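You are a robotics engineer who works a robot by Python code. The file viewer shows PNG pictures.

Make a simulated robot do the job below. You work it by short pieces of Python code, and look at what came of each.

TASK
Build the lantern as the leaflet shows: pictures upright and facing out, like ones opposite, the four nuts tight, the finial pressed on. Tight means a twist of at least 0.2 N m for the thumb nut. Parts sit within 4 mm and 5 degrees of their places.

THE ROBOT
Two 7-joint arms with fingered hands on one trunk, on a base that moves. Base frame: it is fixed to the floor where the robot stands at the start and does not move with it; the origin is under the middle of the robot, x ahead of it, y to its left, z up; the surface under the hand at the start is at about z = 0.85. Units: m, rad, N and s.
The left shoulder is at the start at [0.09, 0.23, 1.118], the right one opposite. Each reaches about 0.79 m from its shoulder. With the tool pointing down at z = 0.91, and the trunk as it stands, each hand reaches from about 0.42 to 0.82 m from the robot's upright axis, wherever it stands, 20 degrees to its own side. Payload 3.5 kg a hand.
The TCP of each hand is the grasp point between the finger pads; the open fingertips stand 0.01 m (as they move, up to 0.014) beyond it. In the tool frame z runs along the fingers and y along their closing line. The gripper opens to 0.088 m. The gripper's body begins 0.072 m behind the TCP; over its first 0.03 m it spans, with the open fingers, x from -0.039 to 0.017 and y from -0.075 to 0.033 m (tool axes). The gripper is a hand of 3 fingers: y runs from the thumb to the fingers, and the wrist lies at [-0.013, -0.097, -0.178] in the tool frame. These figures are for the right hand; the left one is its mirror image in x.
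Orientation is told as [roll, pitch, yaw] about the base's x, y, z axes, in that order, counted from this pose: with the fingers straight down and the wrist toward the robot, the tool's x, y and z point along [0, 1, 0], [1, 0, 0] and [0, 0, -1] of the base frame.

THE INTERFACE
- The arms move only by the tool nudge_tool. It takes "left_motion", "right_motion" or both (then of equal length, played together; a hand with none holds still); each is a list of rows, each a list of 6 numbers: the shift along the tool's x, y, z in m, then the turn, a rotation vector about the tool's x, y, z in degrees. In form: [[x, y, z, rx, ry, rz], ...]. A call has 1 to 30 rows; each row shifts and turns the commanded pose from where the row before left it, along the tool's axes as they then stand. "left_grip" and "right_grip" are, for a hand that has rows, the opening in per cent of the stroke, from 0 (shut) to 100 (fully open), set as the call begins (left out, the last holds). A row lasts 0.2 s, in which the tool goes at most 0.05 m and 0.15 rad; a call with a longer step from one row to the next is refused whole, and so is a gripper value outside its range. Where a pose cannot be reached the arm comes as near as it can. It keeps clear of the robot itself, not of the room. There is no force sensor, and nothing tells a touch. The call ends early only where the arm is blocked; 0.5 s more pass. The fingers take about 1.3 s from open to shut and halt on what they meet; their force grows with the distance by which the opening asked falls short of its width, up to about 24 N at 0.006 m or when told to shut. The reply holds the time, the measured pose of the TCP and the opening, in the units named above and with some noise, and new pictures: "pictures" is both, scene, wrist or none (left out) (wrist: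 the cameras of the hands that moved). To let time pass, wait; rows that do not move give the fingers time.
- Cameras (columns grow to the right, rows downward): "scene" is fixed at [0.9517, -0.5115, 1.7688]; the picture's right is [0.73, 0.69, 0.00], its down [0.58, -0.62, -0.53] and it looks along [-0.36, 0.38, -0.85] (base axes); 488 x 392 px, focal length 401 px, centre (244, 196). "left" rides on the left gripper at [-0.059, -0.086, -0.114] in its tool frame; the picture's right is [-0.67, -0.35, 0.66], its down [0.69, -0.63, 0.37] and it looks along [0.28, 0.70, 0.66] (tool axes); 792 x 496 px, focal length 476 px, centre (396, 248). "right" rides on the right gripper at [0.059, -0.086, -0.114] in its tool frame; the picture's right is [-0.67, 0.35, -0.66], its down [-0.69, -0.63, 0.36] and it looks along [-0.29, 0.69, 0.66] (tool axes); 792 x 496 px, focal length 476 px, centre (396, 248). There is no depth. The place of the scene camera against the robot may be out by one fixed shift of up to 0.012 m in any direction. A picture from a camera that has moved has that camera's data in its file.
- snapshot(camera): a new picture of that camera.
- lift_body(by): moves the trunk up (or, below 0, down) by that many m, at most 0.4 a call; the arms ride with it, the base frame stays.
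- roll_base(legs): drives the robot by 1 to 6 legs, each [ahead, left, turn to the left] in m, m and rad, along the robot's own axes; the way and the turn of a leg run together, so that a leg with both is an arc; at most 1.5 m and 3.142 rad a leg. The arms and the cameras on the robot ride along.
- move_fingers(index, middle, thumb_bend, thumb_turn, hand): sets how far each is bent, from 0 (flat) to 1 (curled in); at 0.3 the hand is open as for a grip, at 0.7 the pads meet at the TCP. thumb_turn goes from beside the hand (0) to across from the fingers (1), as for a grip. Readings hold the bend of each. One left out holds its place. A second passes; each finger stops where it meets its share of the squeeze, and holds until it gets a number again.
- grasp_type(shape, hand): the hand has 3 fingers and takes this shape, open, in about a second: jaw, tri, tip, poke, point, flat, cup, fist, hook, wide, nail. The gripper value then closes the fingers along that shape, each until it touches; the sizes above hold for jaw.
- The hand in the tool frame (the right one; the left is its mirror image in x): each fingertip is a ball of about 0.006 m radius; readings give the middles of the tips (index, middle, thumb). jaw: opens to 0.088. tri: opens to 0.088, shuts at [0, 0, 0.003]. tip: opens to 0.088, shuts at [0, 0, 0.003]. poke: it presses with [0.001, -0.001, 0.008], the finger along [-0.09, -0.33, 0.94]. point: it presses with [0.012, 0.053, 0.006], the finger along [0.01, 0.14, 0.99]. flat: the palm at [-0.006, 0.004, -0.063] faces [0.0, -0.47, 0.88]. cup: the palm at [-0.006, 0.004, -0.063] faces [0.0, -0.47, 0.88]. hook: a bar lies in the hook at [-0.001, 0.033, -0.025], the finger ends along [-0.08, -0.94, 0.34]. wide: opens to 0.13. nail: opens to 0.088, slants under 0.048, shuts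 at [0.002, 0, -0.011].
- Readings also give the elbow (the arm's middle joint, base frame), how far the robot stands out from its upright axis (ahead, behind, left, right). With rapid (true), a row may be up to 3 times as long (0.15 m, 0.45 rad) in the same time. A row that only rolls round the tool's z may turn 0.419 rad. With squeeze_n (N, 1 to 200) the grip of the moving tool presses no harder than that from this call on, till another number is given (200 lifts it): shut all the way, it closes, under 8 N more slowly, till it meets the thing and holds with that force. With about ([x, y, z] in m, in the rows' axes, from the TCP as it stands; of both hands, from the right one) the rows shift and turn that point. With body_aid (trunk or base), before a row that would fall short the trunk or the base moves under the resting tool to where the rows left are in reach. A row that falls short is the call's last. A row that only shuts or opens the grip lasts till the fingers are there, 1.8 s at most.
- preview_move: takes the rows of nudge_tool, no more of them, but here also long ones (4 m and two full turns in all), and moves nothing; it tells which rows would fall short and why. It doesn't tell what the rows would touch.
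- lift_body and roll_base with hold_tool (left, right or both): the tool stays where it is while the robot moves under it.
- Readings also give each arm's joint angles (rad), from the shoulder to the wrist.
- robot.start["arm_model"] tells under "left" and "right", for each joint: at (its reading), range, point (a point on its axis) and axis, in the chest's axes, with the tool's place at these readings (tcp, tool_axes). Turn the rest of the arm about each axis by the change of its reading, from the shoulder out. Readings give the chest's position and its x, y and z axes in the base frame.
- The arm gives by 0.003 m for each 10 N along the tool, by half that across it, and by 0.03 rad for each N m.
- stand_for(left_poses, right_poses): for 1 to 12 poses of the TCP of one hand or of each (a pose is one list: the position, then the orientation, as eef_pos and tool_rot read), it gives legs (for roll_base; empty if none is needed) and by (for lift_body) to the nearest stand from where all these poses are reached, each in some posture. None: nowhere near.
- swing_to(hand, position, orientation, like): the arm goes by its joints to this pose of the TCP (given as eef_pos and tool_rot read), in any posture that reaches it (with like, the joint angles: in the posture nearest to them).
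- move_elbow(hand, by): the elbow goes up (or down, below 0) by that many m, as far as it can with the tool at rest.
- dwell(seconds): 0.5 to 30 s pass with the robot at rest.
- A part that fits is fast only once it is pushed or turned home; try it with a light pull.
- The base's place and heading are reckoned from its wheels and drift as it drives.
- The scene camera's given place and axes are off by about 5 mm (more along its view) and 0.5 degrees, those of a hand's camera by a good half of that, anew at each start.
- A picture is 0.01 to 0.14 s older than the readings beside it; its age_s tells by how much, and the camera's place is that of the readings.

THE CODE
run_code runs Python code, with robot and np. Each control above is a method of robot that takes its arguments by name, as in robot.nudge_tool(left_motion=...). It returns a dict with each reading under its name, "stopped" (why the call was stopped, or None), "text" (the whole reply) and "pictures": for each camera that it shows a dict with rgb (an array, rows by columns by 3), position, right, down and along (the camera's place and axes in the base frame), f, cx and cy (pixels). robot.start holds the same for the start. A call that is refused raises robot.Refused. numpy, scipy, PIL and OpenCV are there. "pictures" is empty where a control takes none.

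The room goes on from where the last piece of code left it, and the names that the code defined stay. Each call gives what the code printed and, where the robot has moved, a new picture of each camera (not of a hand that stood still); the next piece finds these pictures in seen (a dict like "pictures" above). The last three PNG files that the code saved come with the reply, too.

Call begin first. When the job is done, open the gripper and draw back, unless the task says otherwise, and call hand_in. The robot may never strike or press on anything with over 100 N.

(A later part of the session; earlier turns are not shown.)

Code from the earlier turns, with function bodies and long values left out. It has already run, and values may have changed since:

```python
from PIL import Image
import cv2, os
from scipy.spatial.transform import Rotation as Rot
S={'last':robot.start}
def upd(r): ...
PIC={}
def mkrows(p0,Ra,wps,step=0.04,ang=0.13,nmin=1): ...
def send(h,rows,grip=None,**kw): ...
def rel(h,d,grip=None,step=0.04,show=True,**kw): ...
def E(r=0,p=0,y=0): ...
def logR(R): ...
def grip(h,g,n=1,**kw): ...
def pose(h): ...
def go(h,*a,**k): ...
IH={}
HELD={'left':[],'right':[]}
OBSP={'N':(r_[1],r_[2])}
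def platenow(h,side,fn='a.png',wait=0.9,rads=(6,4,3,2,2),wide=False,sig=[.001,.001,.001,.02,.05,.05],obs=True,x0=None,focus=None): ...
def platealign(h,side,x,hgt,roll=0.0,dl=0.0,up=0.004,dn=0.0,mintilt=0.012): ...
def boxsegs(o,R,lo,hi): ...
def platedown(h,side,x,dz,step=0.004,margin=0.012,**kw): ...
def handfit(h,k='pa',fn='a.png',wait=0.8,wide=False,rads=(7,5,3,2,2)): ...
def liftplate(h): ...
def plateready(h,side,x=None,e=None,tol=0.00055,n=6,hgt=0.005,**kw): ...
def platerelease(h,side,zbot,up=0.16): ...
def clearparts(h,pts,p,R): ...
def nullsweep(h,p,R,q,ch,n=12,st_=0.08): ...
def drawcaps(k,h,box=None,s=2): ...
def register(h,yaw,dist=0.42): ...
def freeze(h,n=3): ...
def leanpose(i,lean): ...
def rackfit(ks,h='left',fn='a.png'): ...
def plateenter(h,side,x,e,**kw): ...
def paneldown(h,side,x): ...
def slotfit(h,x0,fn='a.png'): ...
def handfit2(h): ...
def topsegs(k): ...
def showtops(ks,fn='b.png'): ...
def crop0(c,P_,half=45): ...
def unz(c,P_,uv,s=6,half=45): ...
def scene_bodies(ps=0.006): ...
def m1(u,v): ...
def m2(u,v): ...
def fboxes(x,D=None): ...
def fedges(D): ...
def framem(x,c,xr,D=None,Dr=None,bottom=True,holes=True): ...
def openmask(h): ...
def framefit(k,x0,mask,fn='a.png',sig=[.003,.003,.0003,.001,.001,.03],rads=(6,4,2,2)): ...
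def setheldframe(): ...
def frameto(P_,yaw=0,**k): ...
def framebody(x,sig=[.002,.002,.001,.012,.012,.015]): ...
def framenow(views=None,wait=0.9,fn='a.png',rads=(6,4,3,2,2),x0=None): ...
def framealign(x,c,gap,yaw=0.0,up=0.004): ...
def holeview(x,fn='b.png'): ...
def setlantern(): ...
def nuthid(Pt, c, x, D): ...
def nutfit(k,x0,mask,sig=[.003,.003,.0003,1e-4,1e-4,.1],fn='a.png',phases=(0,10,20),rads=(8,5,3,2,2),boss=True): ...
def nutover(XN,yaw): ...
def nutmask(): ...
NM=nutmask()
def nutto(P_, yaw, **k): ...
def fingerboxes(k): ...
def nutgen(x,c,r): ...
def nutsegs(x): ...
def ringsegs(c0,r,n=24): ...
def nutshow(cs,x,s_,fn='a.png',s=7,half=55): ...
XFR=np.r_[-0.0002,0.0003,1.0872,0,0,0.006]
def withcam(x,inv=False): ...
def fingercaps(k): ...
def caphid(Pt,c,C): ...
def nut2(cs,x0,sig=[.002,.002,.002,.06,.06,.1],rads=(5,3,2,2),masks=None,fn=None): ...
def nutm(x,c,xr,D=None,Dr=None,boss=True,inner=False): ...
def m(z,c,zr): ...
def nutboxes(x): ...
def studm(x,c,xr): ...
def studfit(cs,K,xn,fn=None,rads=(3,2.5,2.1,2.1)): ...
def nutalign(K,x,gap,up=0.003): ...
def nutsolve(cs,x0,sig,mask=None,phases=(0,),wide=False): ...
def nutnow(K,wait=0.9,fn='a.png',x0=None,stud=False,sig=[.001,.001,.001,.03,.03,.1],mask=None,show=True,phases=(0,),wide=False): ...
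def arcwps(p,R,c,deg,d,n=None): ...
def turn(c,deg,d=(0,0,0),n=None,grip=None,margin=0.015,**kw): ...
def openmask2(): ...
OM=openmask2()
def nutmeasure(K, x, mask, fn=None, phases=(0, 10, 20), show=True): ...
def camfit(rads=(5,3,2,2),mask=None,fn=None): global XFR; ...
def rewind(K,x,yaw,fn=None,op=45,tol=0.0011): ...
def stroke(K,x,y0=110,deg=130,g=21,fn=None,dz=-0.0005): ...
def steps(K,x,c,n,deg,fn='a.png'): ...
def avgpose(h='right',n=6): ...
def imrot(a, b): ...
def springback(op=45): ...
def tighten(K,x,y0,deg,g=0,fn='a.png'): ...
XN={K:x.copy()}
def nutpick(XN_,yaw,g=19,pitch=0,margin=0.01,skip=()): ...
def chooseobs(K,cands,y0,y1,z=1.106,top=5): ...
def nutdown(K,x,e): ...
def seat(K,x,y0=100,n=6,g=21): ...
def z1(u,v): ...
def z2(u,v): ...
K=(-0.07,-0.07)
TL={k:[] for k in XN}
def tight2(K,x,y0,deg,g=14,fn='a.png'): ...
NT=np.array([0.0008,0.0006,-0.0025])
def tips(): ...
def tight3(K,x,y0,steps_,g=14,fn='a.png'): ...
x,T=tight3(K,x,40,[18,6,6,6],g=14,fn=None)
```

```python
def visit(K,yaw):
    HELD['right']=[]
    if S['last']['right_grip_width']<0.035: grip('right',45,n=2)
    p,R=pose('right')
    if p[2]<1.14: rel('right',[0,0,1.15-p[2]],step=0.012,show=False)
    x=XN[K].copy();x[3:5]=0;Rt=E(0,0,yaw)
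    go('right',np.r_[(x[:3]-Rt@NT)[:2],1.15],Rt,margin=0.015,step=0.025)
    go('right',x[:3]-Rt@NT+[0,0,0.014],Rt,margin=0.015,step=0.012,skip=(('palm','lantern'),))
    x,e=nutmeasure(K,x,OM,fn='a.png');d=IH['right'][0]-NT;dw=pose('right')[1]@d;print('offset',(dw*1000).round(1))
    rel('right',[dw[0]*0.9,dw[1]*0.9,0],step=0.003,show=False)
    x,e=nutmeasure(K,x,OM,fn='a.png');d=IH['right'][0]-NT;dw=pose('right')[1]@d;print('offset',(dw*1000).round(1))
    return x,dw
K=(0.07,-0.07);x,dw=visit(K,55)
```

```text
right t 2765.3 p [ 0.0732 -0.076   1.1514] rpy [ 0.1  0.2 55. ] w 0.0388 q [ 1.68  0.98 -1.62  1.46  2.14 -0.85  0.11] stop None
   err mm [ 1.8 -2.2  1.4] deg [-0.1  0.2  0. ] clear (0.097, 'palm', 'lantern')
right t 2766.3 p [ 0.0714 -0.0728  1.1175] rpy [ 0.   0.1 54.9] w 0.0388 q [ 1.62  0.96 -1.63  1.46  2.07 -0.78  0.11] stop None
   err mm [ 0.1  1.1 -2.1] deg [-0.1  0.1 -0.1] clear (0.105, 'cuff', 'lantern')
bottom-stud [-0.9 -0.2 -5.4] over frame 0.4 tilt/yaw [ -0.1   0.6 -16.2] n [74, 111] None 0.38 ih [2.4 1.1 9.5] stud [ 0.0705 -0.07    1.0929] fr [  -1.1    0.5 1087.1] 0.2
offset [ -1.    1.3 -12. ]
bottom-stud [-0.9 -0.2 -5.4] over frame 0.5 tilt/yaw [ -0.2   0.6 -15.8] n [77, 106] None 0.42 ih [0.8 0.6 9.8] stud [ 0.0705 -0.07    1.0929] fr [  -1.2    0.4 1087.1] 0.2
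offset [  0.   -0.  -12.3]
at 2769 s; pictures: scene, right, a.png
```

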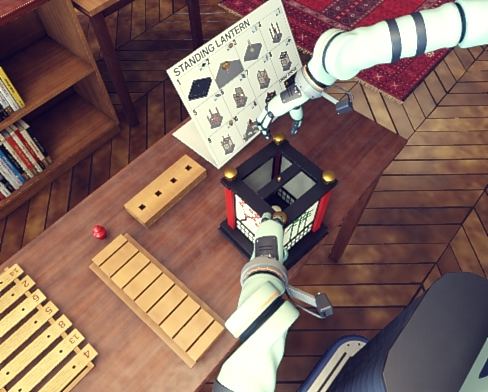

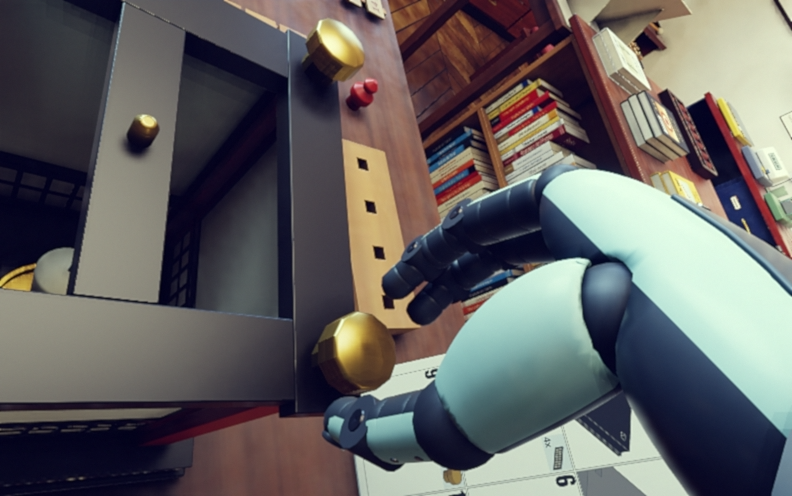

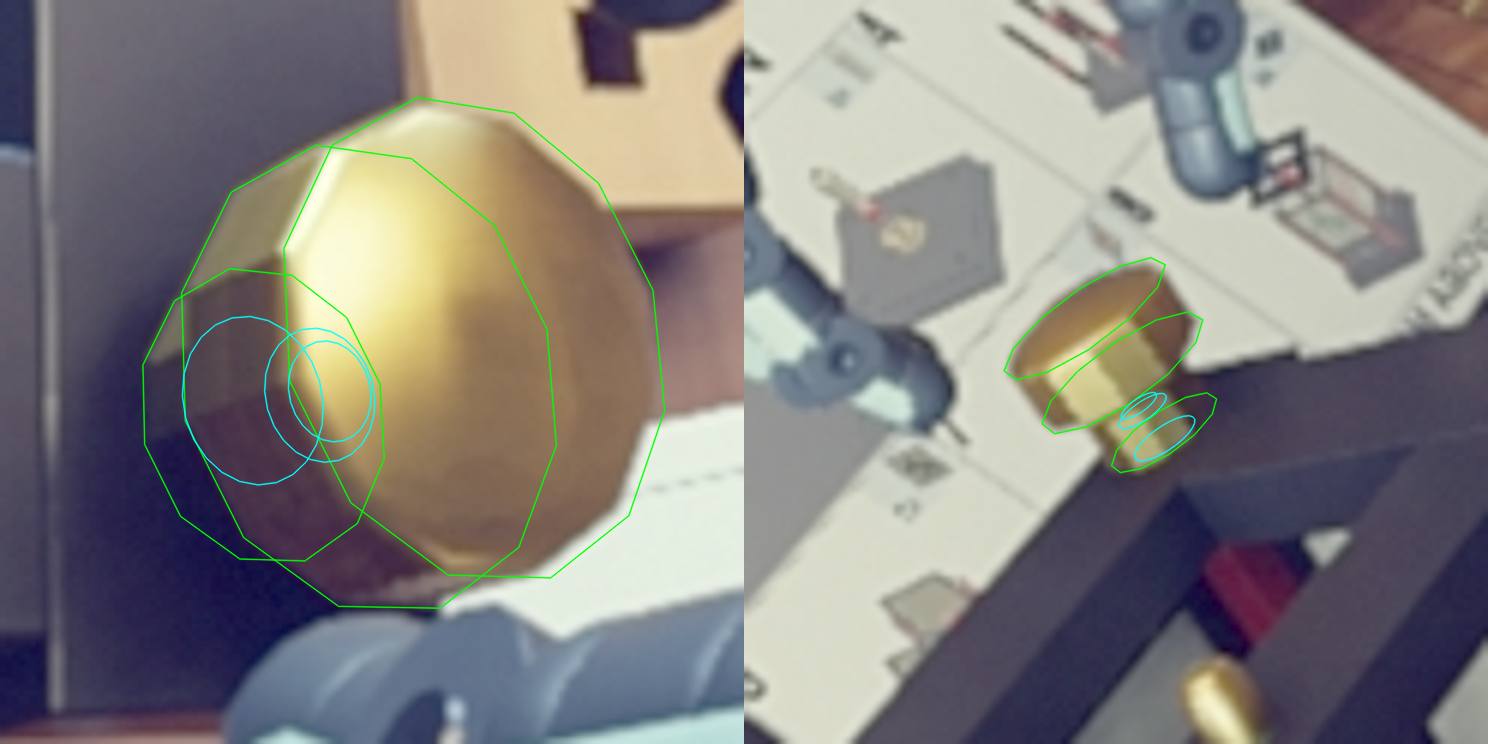

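```python
rel('right',dw*[0,0,0.92],step=0.004,show=False)
x,T=tight3(K,x,55,[15,15,12],g=14,fn=None)
```

```text
centred [ 0.3 -0.6 -0.7] tries 2
   pinch: ih [ 1.   0.7 -4.2] tips [[5.4, 15.8], [-10.4, 13.8], [0.4, -14.8]] ph 14.7
   hand 15 nut 11.2 (+11.2) ih [ 0.6  0.1 -4.3] tips [[4.6, 15.8], [-9.6, 14.2], [-2.0, -16.1]] fr [-1.3  0.4] 0.2
   hand 30 nut 27.9 (+16.7) ih [ 1.3  0.2 -3.4] tips [[4.6, 15.8], [-9.4, 14.0], [-0.8, -16.0]] fr [-1.2  0.4] 0.2
   hand 42 nut 37.9 (+10.0) ih [ 1.1  1.  -2.8] tips [[6.0, 16.2], [-9.2, 14.2], [-0.1, -15.4]] fr [-0.7 -0.2] 0.1
  spring back mrad [ 0.2 -0.2 -0.8] [ 0.3 -0.4 -0.9] mm [-0.4 -0.5  0. ] 190 0.04 => torque 0.03 0.03
bottom-stud [-0.8  0.4 -5.2] over frame 0.6 tilt/yaw [-0.   0.6 38.1] n [81, 82] None 0.41 ih [ 0.5  0.5 -2.8] stud [ 0.0705 -0.07    1.0929] fr [  -1.1   -0.2 1087.1] 0.0
== nut turned 36.1 of 42 [(42, 14, np.float64(36.1), np.float64(0.03))]
at 2786 s; pictures: scene, right, b.png
```

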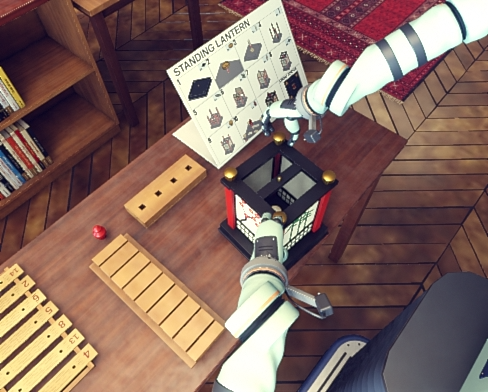

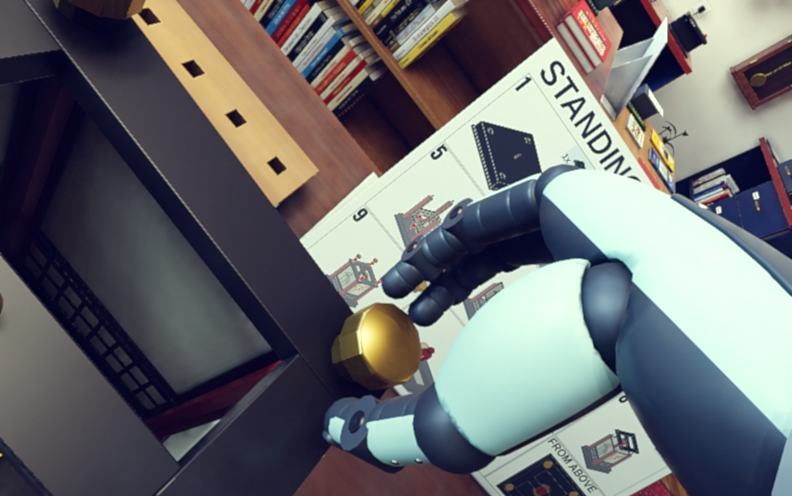

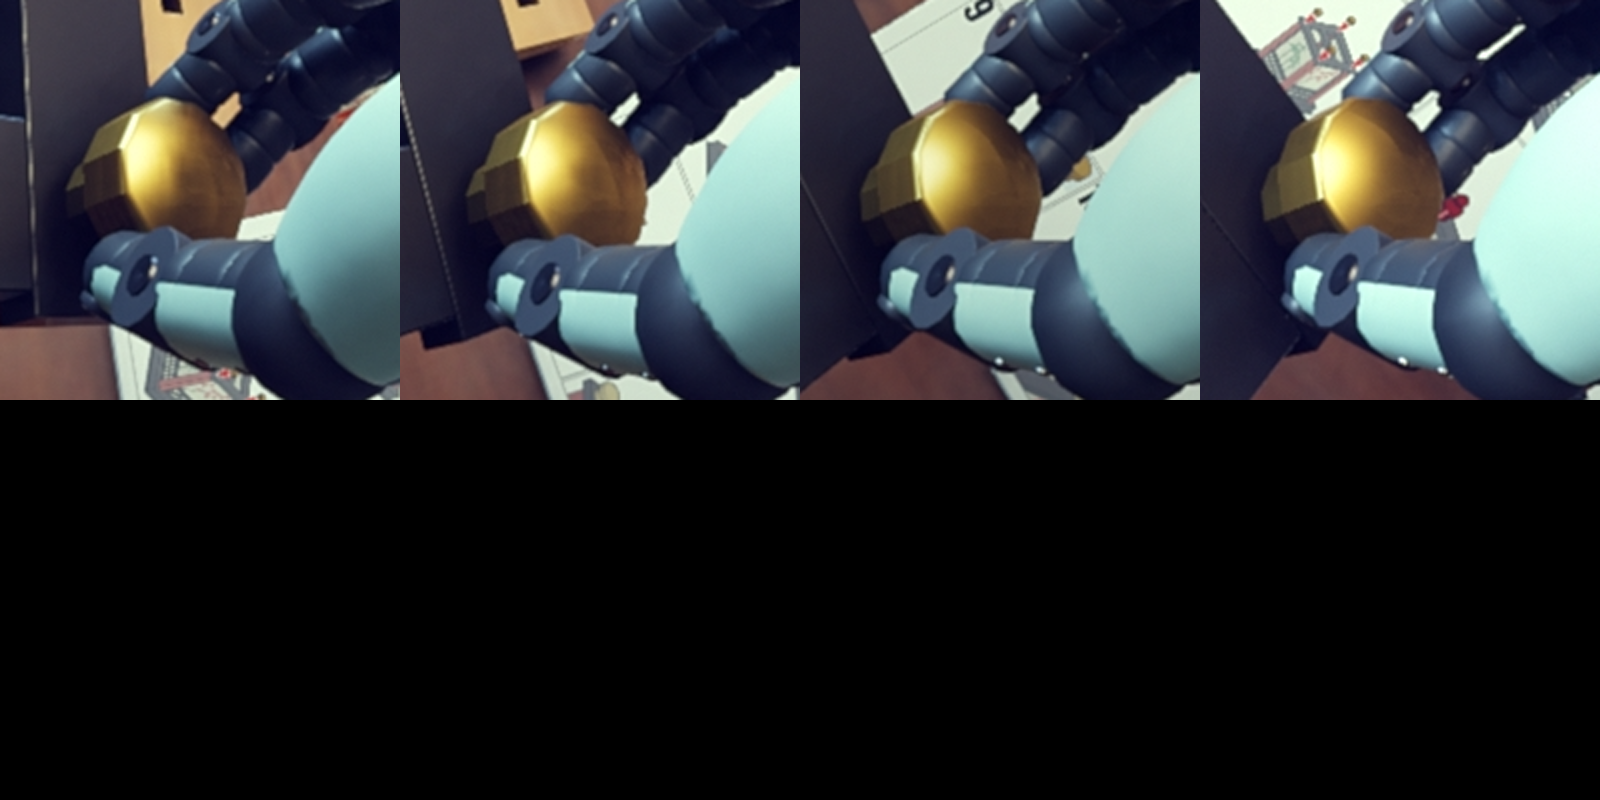

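```python
x,T=tight3(K,x,60,[15,12,12,10],g=14,fn=None)
```

```text
centred [ 0.1 -0.2  0.3] tries 1
   pinch: ih [ 0.9  0.8 -2.5] tips [[6.8, 16.2], [-9.9, 13.8], [0.0, -14.7]] ph 8.9
   hand 15 nut 8.7 (+8.7) ih [ 0.9  0.6 -2.5] tips [[5.5, 16.7], [-8.5, 13.8], [-0.3, -15.2]] fr [-1.2  0.2] 0.1
   hand 27 nut 25.3 (+16.5) ih [ 0.6  0.2 -2.4] tips [[5.0, 16.9], [-8.7, 14.2], [0.0, -15.8]] fr [-1.1 -0.1] 0.1
   hand 39 nut 34.4 (+9.2) ih [ 0.1  0.6 -1.9] tips [[4.4, 15.7], [-8.7, 14.2], [-1.0, -15.5]] fr [-1.1 -0.1] 0.2
   hand 49 nut 39.3 (+4.9) ih [-0.2  0.5 -1.3] tips [[4.0, 15.9], [-8.8, 14.1], [-2.0, -16.3]] fr [-0.9 -0.4] -0.0
  spring back mrad [-0.2  1.6 -4.9] [-0.1  1.5 -4.2] mm [2.6 0.3 2.5] 180 0.05 => torque 0.16 0.14
bottom-stud [-0.6 -0.  -5.2] over frame 0.6 tilt/yaw [ 0.2  0.  58.9] n [85, 104] None 0.35 ih [ 1.3  0.9 -0.8] stud [ 0.0705 -0.07    1.0929] fr [  -1.    -0.3 1087.1] 0.0
== nut turned 39.3 of 49 [(42, 14, np.float64(36.1), np.float64(0.03)), (49, 14, np.float64(39.3), np.float64(0.16))]
at 2804 s; pictures: scene, b.png
```

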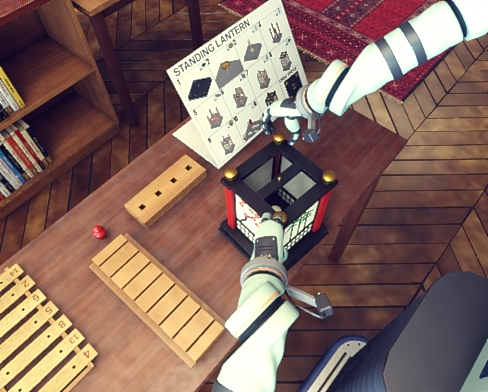

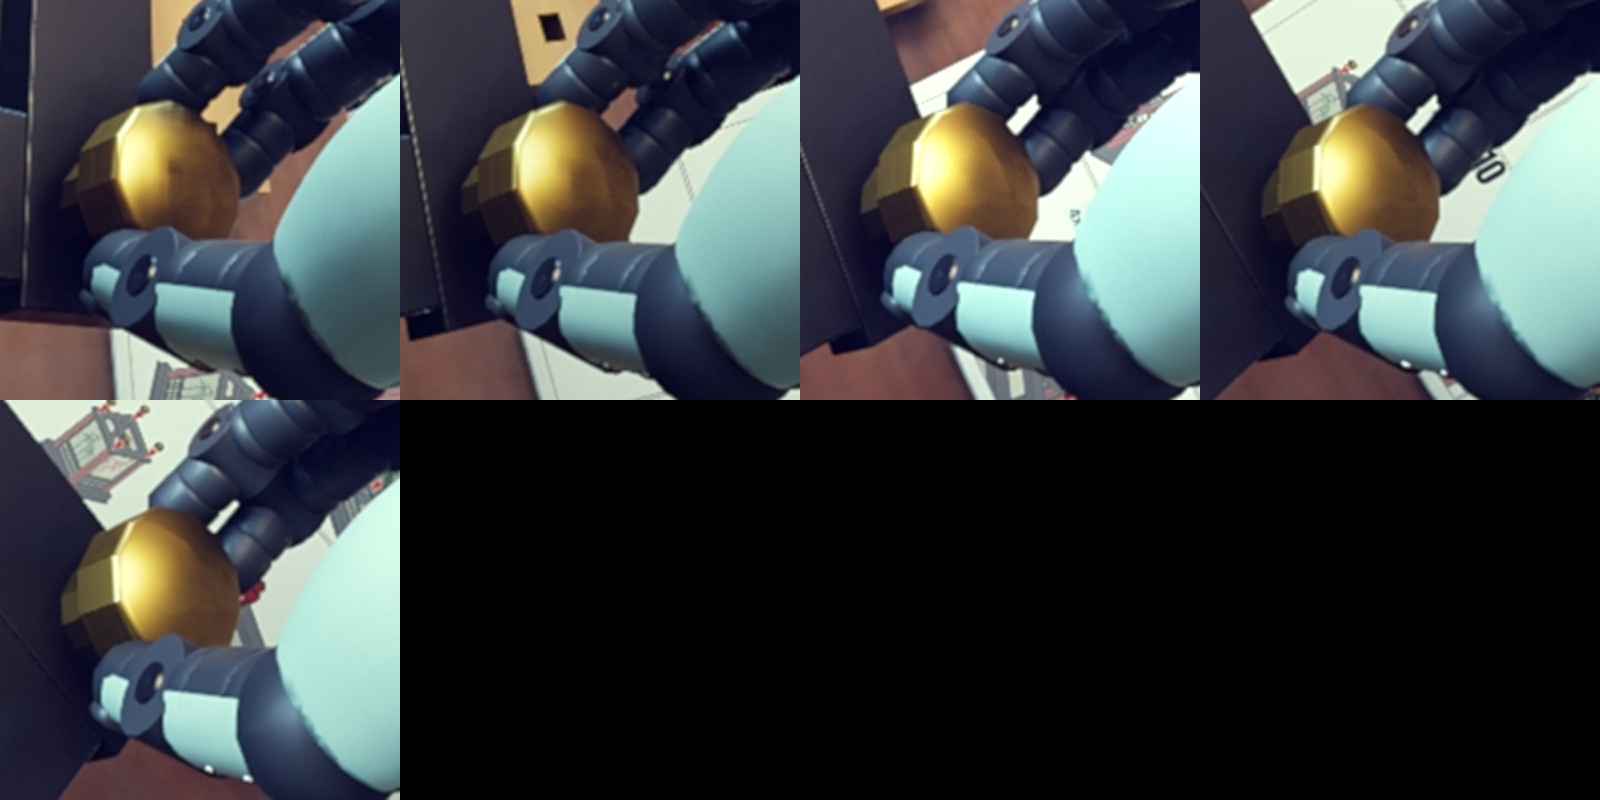

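```python
NT=np.array([0.0008,0.0006,-0.003])
x,T=tight3(K,x,60,[18,10,10,8],g=14,fn=None)
```

```text
centred [ 0.8 -0.5 -0.1] tries 2
   pinch: ih [ 1.   0.4 -3.4] tips [[4.6, 17.1], [-10.3, 14.5], [-0.6, -16.1]] ph 28.9
   hand 18 nut 9.3 (+9.3) ih [ 1.4 -0.1 -3.5] tips [[5.0, 16.1], [-10.0, 12.6], [-1.3, -15.6]] fr [-1.4  0.3] 0.1
   hand 28 nut 19.2 (+9.9) ih [ 2.1 -1.3 -4.8] tips [[5.8, 16.3], [-9.3, 12.5], [-1.3, -15.6]] fr [-1.7  0.2] 0.0
   hand 38 nut 28.9 (+9.7) ih [ 1.3  1.4 -1.2] tips [[5.8, 16.3], [-9.3, 12.5], [-1.1, -16.6]] fr [-1.1  0.1] 0.0
   hand 46 nut 33.7 (+4.8) ih [ 3.9 -0.3 -3.2] tips [[5.7, 16.4], [-10.0, 10.4], [5.2, -16.1]] fr [-1.1 -0.2] 0.0
  spring back mrad [ 1.4  0.7 -3.1] [ 1.2  0.4 -2.6] mm [-1.8  3.9  0.1] 184 0.04 => torque 0.10 0.09
bottom-stud [-0.5 -0.  -5.2] over frame 0.7 tilt/yaw [ 0.1  0.1 86.6] n [78, 103] None 0.3 ih [ 1.2  2.  -0.4] stud [ 0.0705 -0.07    1.0929] fr [  -0.6   -0.4 1087.1] 0.0
== nut turned 32.2 of 46 [(42, 14, np.float64(36.1), np.float64(0.03)), (49, 14, np.float64(39.3), np.float64(0.16)), (46, 14, np.float64(32.2), np.float64(0.1))]
at 2822 s; pictures: scene, b.png
```

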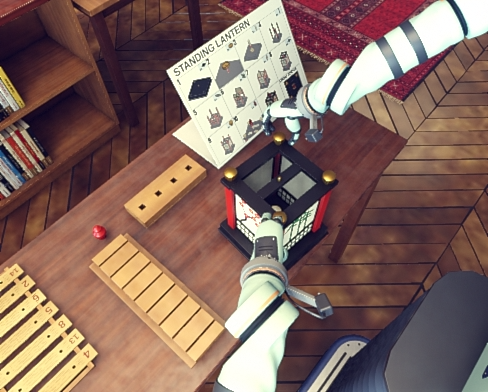

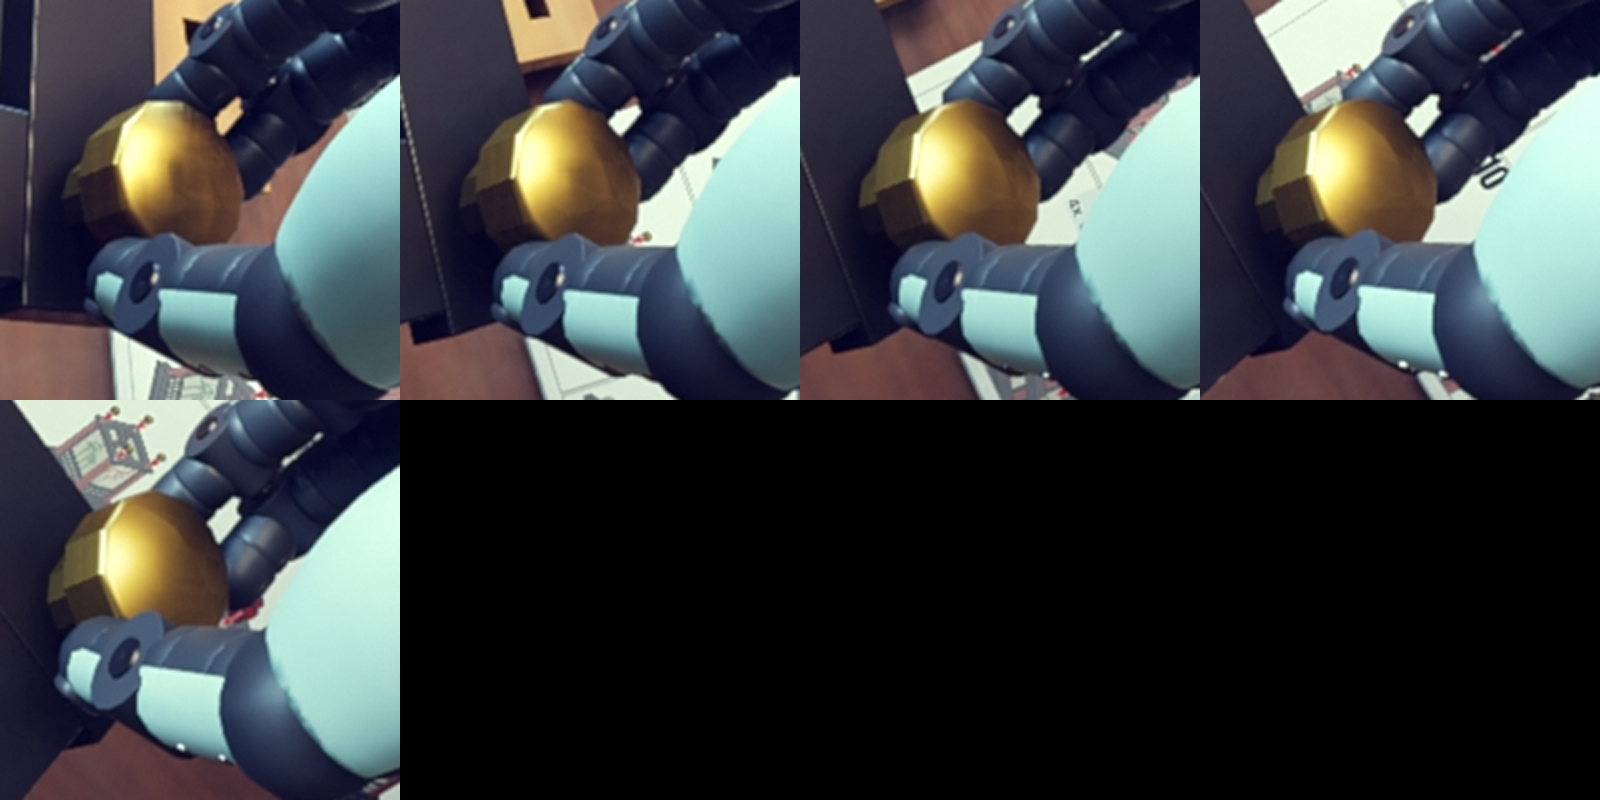

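```python
def tight3(K,x,y0,steps_,g=14,fn=None,maxlag=24):
    c=rewind(K,x,y0);p00,R00=pose('right');upd(robot.nudge_tool(right_motion=[[0]*6]*3,right_grip=g,squeeze_n=200));xw=x.copy()
    x,e=nutmeasure(K,x,NM,phases=(0,),show=False,fn=None);ph=np.degrees(x[5]);tot=0;ims=[np.asarray(PIC['pa']['rgb'],np.uint8)[250:450,300:500]]
    print('   pinch: ih',(IH['right'][0]*1000).round(1),'tips',(np.array(S['last']['right_fingertips'])[:,:2]*1000).round(1).tolist(),'ph %.1f'%(ph%30))
    a=0
    for d in steps_:
        a+=d;Q=Rot.from_rotvec([0,0,-np.radians(a)]).as_matrix();Rt=Q@R00;pt=c[:3]-Rt@NT
        p,R=pose('right');w=arcwps(p,R,c[:3],-d,[0,0,0],int(np.ceil(d/3)));dp=(pt-w[-1][0])*0.7;dr=logR(Rt@w[-1][1].T)*0.7
        w=[(pp+dp*(i+1)/len(w),Rot.from_rotvec(dr*(i+1)/len(w)).as_matrix()@RR) for i,(pp,RR) in enumerate(w)]
        r=send('right',mkrows(p,R,w,0.04,0.149))
        x0=xw.copy();x0[5]=np.radians((ph-d/2)%30);x,e=nutmeasure(K,x0,NM,phases=(0,10,20),show=False,fn=None)
        dd=(ph-np.degrees(x[5])+6)%30-6;ph=np.degrees(x[5]);tot+=dd;t=np.array(S['last']['right_fingertips'])*1000;p1,R1=pose('right');ah=-np.degrees(logR(R1@R00.T)[2])
        print('   hand %.1f nut %.1f (+%.1f) ih'%(ah,tot,dd),(IH['right'][0]*1000).round(1),'tips',t[:,:2].round(1).tolist(),'perr',((p1-pt)*1000).round(1),'fr',(XFR[:2]*1000).round(1),np.degrees(XFR[5]).round(1))
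        ims.append(np.asarray(PIC['pa']['rgb'],np.uint8)[250:450,300:500])
        if r['stopped'] or abs(IH['right'][0][0]-0.0003)>0.0038 or ah-tot>maxlag: break
    T=springback();x0=xw.copy();x0[5]=x[5];x,e=nutmeasure(K,x0,OM,fn=fn)
    d=(np.degrees(xw[5]-x[5])-tot+15)%30-15+tot;TL[K].append((a,g,float(round(d,1)),float(round(T,2))));XN[K]=x.copy();print('== nut turned %.1f of %d'%(d,a),[(a_,float(c_),float(d_)) for a_,b_,c_,d_ in TL[K]])
    ims=[cv2.resize(i,(400,400),interpolation=cv2.INTER_CUBIC) for i in ims][:8];ims+=[ims[0]*0]*(8-len(ims))
    Image.fromarray(np.vstack([np.hstack(ims[:4]),np.hstack(ims[4:])])).save('b.png');return x,T
x,T=tight3(K,x,60,[18,10,10,8],g=14,fn='a.png')
```

```text
centred [ 0.1  0.5 -1. ] tries 1
   pinch: ih [ 0.7  1.  -3.9] tips [[5.1, 17.0], [-11.0, 15.9], [-0.7, -15.8]] ph 26.8
   hand 17.4 nut 1.2 (+1.2) ih [-1.   1.  -4.1] tips [[5.3, 15.7], [-9.7, 16.2], [-2.3, -15.6]] perr [-1.3 -0.1 -1.6] fr [-0.7 -0.3] -0.0
   hand 27.3 nut 10.0 (+8.8) ih [-1.8  1.7 -2.5] tips [[5.3, 15.7], [-9.6, 15.0], [-1.2, -14.7]] perr [-0.9  0.7 -0.9] fr [-0.3 -0.2] 0.0
   hand 37.9 nut 17.6 (+7.6) ih [-1.7  1.  -2.9] tips [[5.3, 15.7], [-9.6, 15.0], [-1.6, -15.9]] perr [-0.9  0.6 -0.5] fr [-0.3 -0.2] -0.0
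   hand 46.1 nut 24.5 (+6.9) ih [-1.4  0.4 -3. ] tips [[5.3, 15.7], [-9.6, 15.0], [-0.4, -16.7]] perr [ 0.2 -0.3 -0.8] fr [ 0.4 -0.3] -0.0
  spring back mrad [  0.5  -3.7 -12.8] [  0.7  -3.6 -12.6] mm [ 2.2 -0.6 -0.3] 192 0.07 => torque 0.43 0.42
bottom-stud [-0.6 -0.  -5.3] over frame 0.5 tilt/yaw [0.3 0.4 3.9] n [89, 100] None 0.42 ih [ 1.5 -0.8  0.6] stud [ 0.0705 -0.07    1.0929] fr [  -0.9   -0.3 1087.1] -0.1
== nut turned 22.7 of 46 [(42, 36.1, 0.03), (49, 39.3, 0.16), (46, 32.2, 0.1), (46, 22.7, 0.43)]
at 2839 s; pictures: scene, a.png, b.png
```

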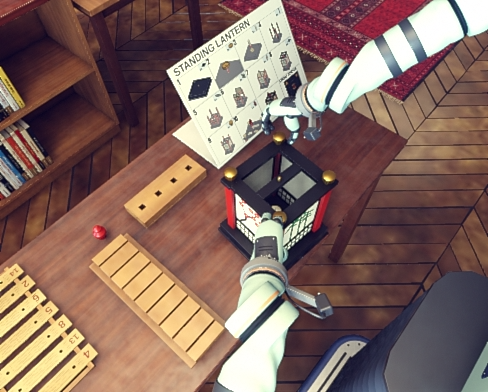

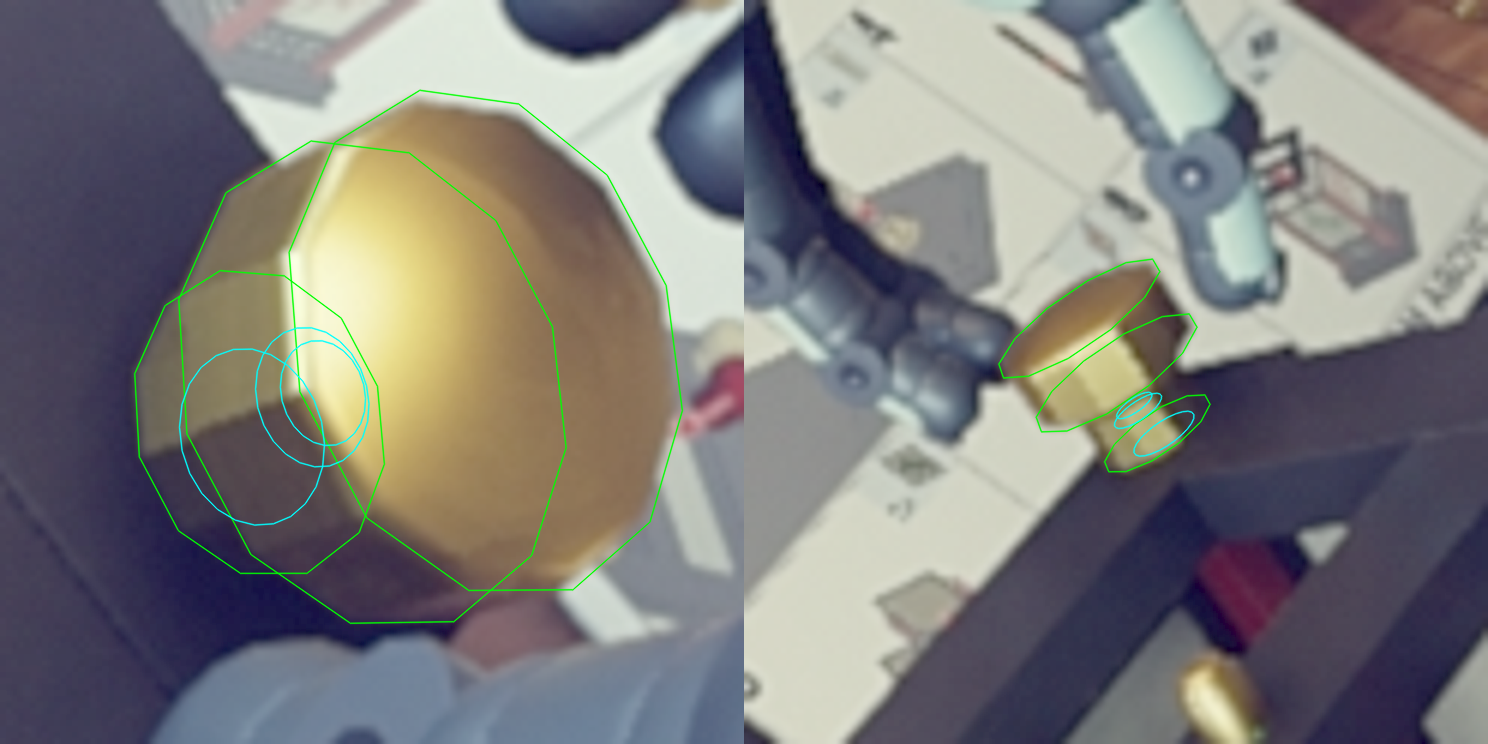

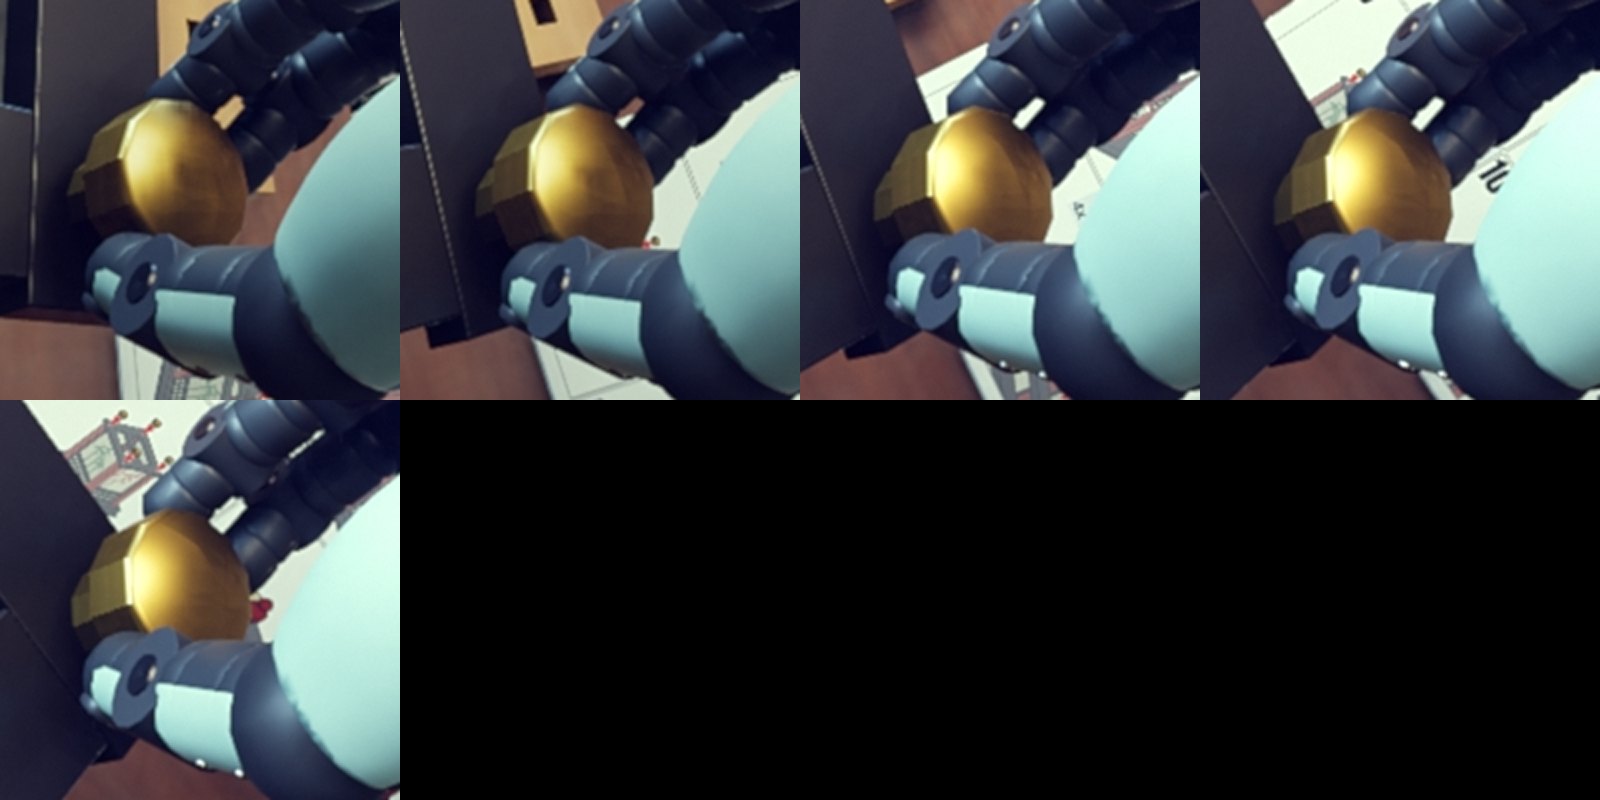

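```python
pl,Rl=OBSP[(-0.07,0.07)]
go('left',pl+[-0.01,0.01,0.06],Rl,margin=0.02);go('left',pl,Rl,margin=0.02)
K=(0.07,0.07);x,dw=visit(K,60)
```

```text
left t 2841.2 p [-0.1335  0.2032  1.1553] rpy [-34.2 -27.7  -6.3] w 0.0203 q [ 0.13  1.11 -0.18  2.38  1.14 -0.71  0.98] stop None
   err mm [-0.9 -2.2  2.8] deg [ 0.1  0.1 -0.1] clear (0.138, 'palm', 'lantern')
left t 2842.1 p [-0.1232  0.1955  1.0886] rpy [-34.4 -27.6  -6.3] w 0.0203 q [ 0.09  0.97 -0.3   2.27  1.04 -0.62  0.8 ] stop None
   err mm [-0.7  0.2 -3.9] deg [-0.1  0.2 -0.2] clear (0.16, 'palm', 'lantern')
right t 2846.5 p [0.0713 0.0674 1.1486] rpy [ 0.1 -0.1 59.8] w 0.0396 q [ 1.71  0.57 -1.6   1.14  2.16 -0.87  0.14] stop None
   err mm [ 1.  -0.8 -1.4] deg [ 0.1  0.  -0.2] clear (0.097, 'palm', 'lantern')
right t 2848.1 p [0.0699 0.0683 1.1198] rpy [-0.1 -0.1 59.9] w 0.0396 q [ 1.67  0.55 -1.63  1.15  2.1  -0.8   0.13] stop None
   err mm [-0.5  0.1  0.5] deg [ 0.  -0.1 -0.1] clear (0.104, 'cuff', 'lantern')
bottom-stud [ 0.5 -1.6 -6.4] over frame -0.1 tilt/yaw [ 0.3  0.2 61.3] n [75, 120] None 0.27 ih [-0.8  2.8 12.8] stud [0.0695 0.0709 1.0934] fr [  -1.8    0.5 1087.1] -0.2
offset [  2.5   1.2 -15.8]
bottom-stud [ 0.3 -1.4 -6.6] over frame -0.3 tilt/yaw [ 0.7  0.6 61.5] n [78, 116] None 0.27 ih [ 0.7  1.  12.9] stud [0.0695 0.0709 1.0934] fr [  -1.9    0.5 1087.1] -0.2
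offset [  0.2   0.3 -15.9]
at 2850 s; pictures: scene, right, left, a.png
```

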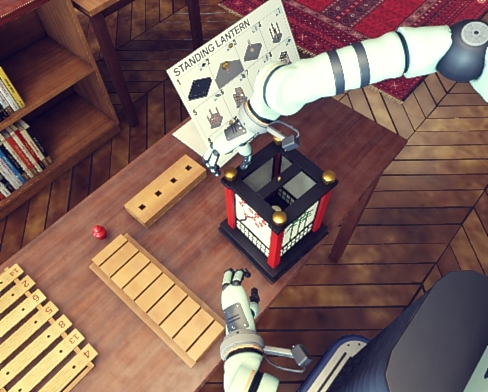

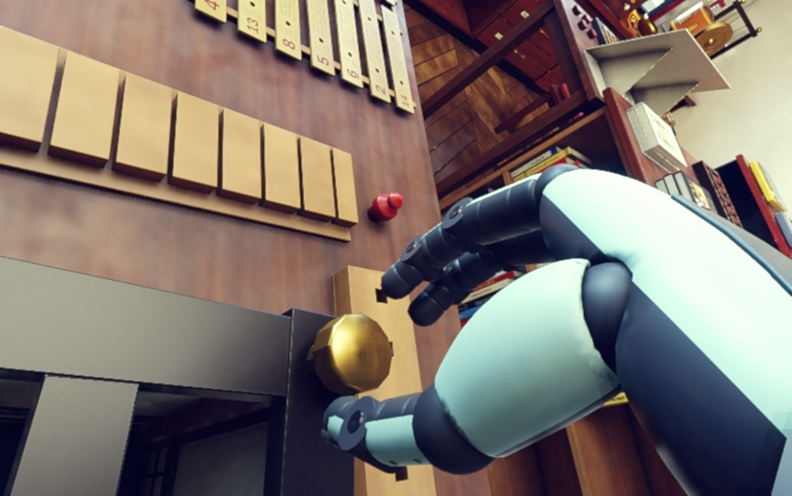

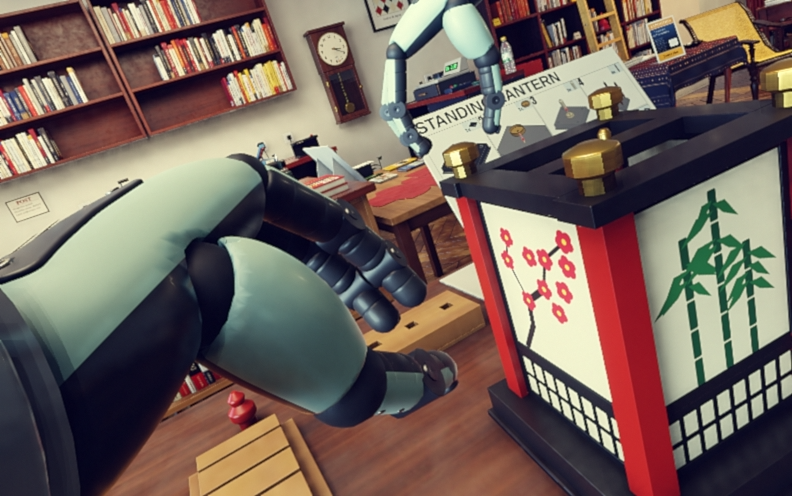

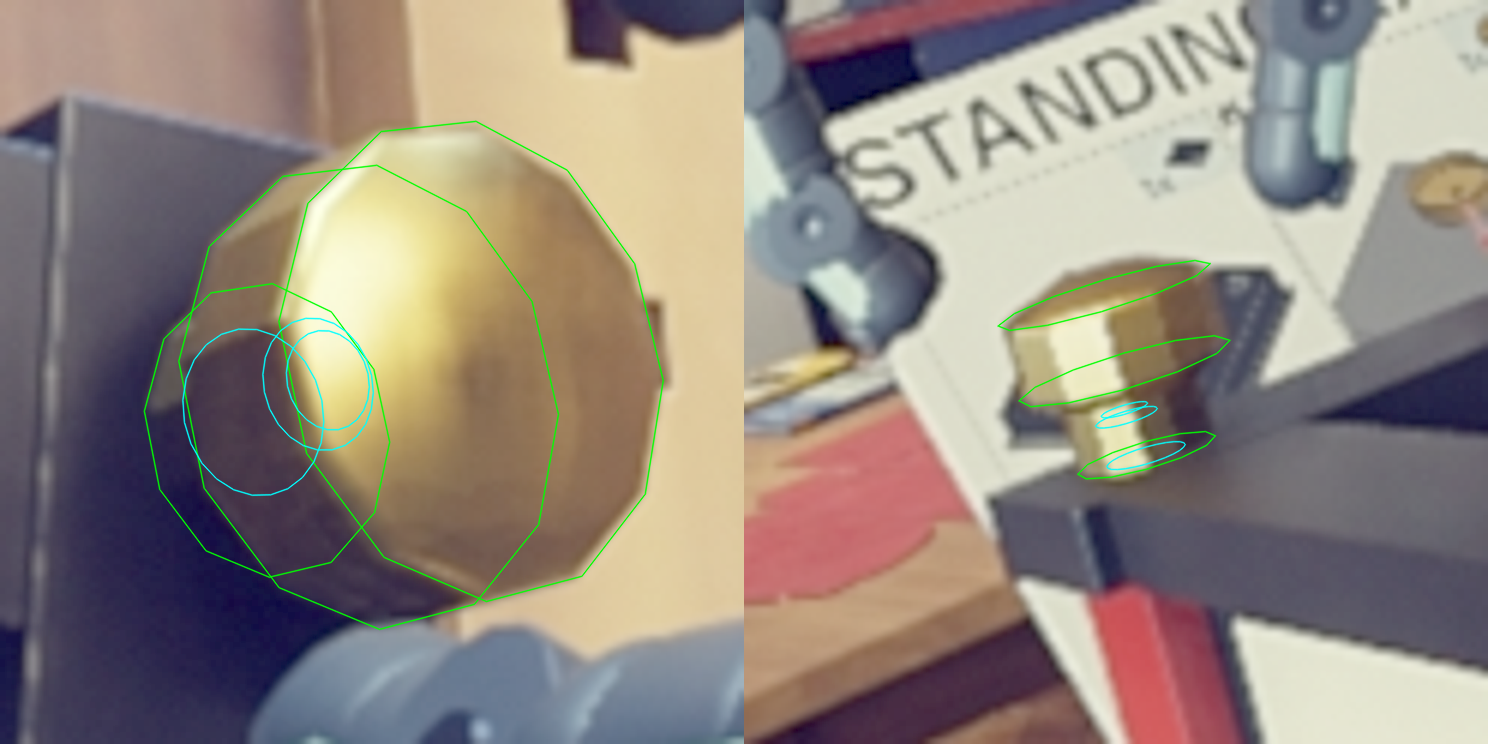

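```python
rel('right',dw*[0,0,0.92],step=0.004,show=False)
x,T=tight3(K,x,60,[16,12,12,10],g=14,maxlag=19)
```

```text
centred [-1.1 -0.2  0.6] tries 1
   pinch: ih [-0.4  1.4 -2.5] tips [[4.3, 16.4], [-9.6, 13.8], [-1.3, -16.8]] ph 1.1
   hand 15.6 nut 9.2 (+9.2) ih [ 0.3 -0.8 -4.5] tips [[4.6, 15.4], [-10.2, 12.9], [0.2, -17.1]] perr [-0.7  0.7 -0.2] fr [-1.5  0.2] -0.3
   hand 28.0 nut 19.4 (+10.2) ih [ 0.7 -0.2 -4. ] tips [[6.1, 14.9], [-10.2, 12.5], [-0.5, -17.0]] perr [-0.  -0.6 -0.3] fr [-0.7 -0.6] -0.4
   hand 39.9 nut 27.8 (+8.4) ih [-0.   0.3 -3.1] tips [[6.1, 15.1], [-8.9, 14.0], [0.3, -17.1]] perr [-1.8  0.1 -0.2] fr [-1.6  0.3] -0.6
   hand 50.0 nut 36.3 (+8.5) ih [ 1.7 -0.5 -3.3] tips [[5.2, 15.1], [-9.2, 12.8], [2.1, -17.5]] perr [ 0.1 -0.   1.3] fr [-1.1  0.4] -0.3
  spring back mrad [ 1.5  0.2 -4.8] [ 1.4  0.2 -4.6] mm [ 1.2  1.7 -0.2] 354 0.06 => torque 0.16 0.15
bottom-stud [ 0.4 -1.8 -6.6] over frame -0.3 tilt/yaw [ 0.3  0.5 25.4] n [78, 81] None 0.28 ih [ 0.2 -2.6 -4.1] stud [0.0695 0.0709 1.0934] fr [  -1.8    0.2 1087.1] -0.6
== nut turned 36.1 of 50 [(50, 36.1, 0.16)]
at 2869 s; pictures: scene, right, b.png
```

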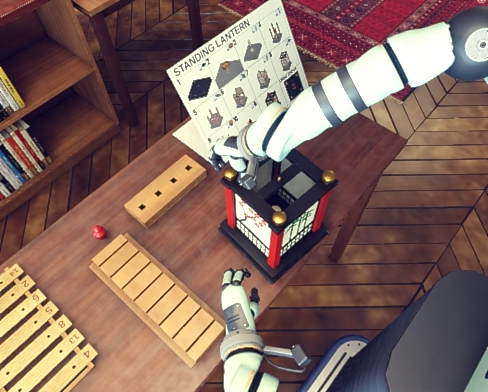

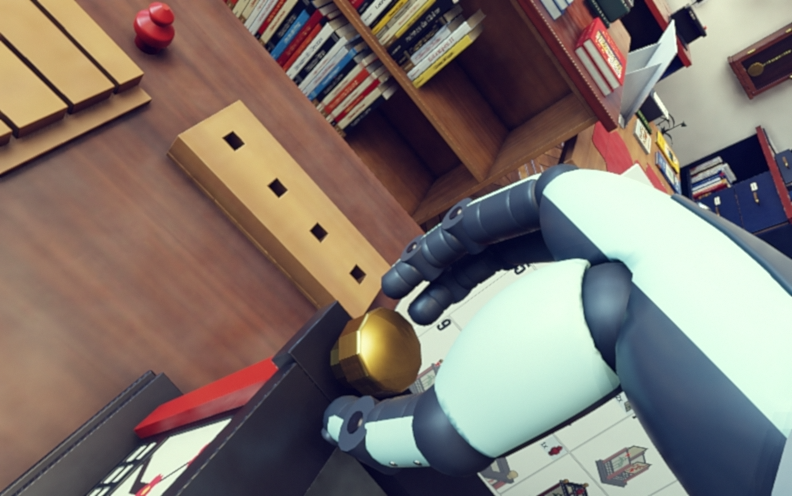

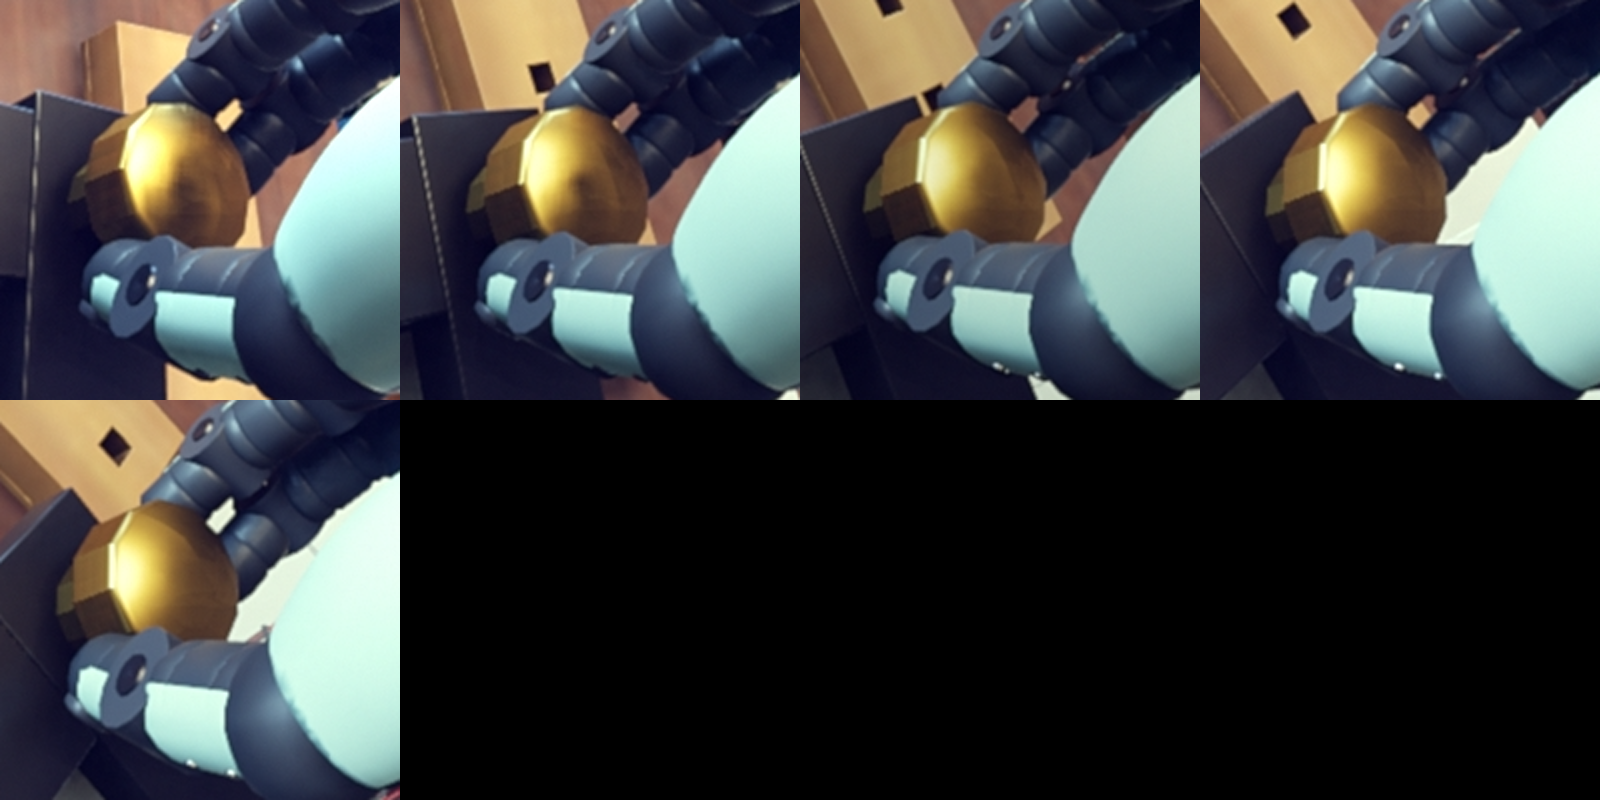

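```python
x,T=tight3(K,x,60,[18,10,10,8],g=14,maxlag=21)
```

```text
centred [-0.1  0.5  0.5] tries 2
   pinch: ih [ 0.7  0.8 -2.9] tips [[3.4, 15.2], [-9.9, 12.5], [0.0, -16.4]] ph 26.1
   hand 17.4 nut 1.6 (+1.6) ih [ 0.6  0.7 -3.1] tips [[5.2, 15.1], [-10.7, 12.9], [-3.0, -15.5]] perr [-0.5 -0.6  1.2] fr [-1.9  0.2] -0.5
   hand 27.9 nut 8.5 (+6.9) ih [-1.4  0.1 -3.6] tips [[5.3, 15.1], [-10.7, 12.9], [0.3, -16.9]] perr [-0.7  1.   0.1] fr [-0.8 -1.1] -0.4
   hand 37.9 nut 8.6 (+0.1) ih [ 0.8 -0.5 -4.1] tips [[4.4, 15.1], [-9.3, 13.4], [0.4, -17.4]] perr [ 1.1 -1.5 -0.5] fr [-1.2  0.2] -0.6
  spring back mrad [-0.9  0.4 -6.7] [-1.   0.3 -5.8] mm [ 1.3  0.9 -0.6] 456 0.05 => torque 0.22 0.19
bottom-stud [ 0.8 -1.8 -6.2] over frame 0.1 tilt/yaw [ 0.5 -0.4 48. ] n [77, 99] None 0.4 ih [ 1.2 -1.7 -4.6] stud [0.0695 0.0709 1.0934] fr [  -1.3    0.  1087.1] -0.5
== nut turned 7.4 of 38 [(50, 36.1, 0.16), (38, 7.4, 0.22)]
at 2887 s; pictures: scene, right, b.png
```

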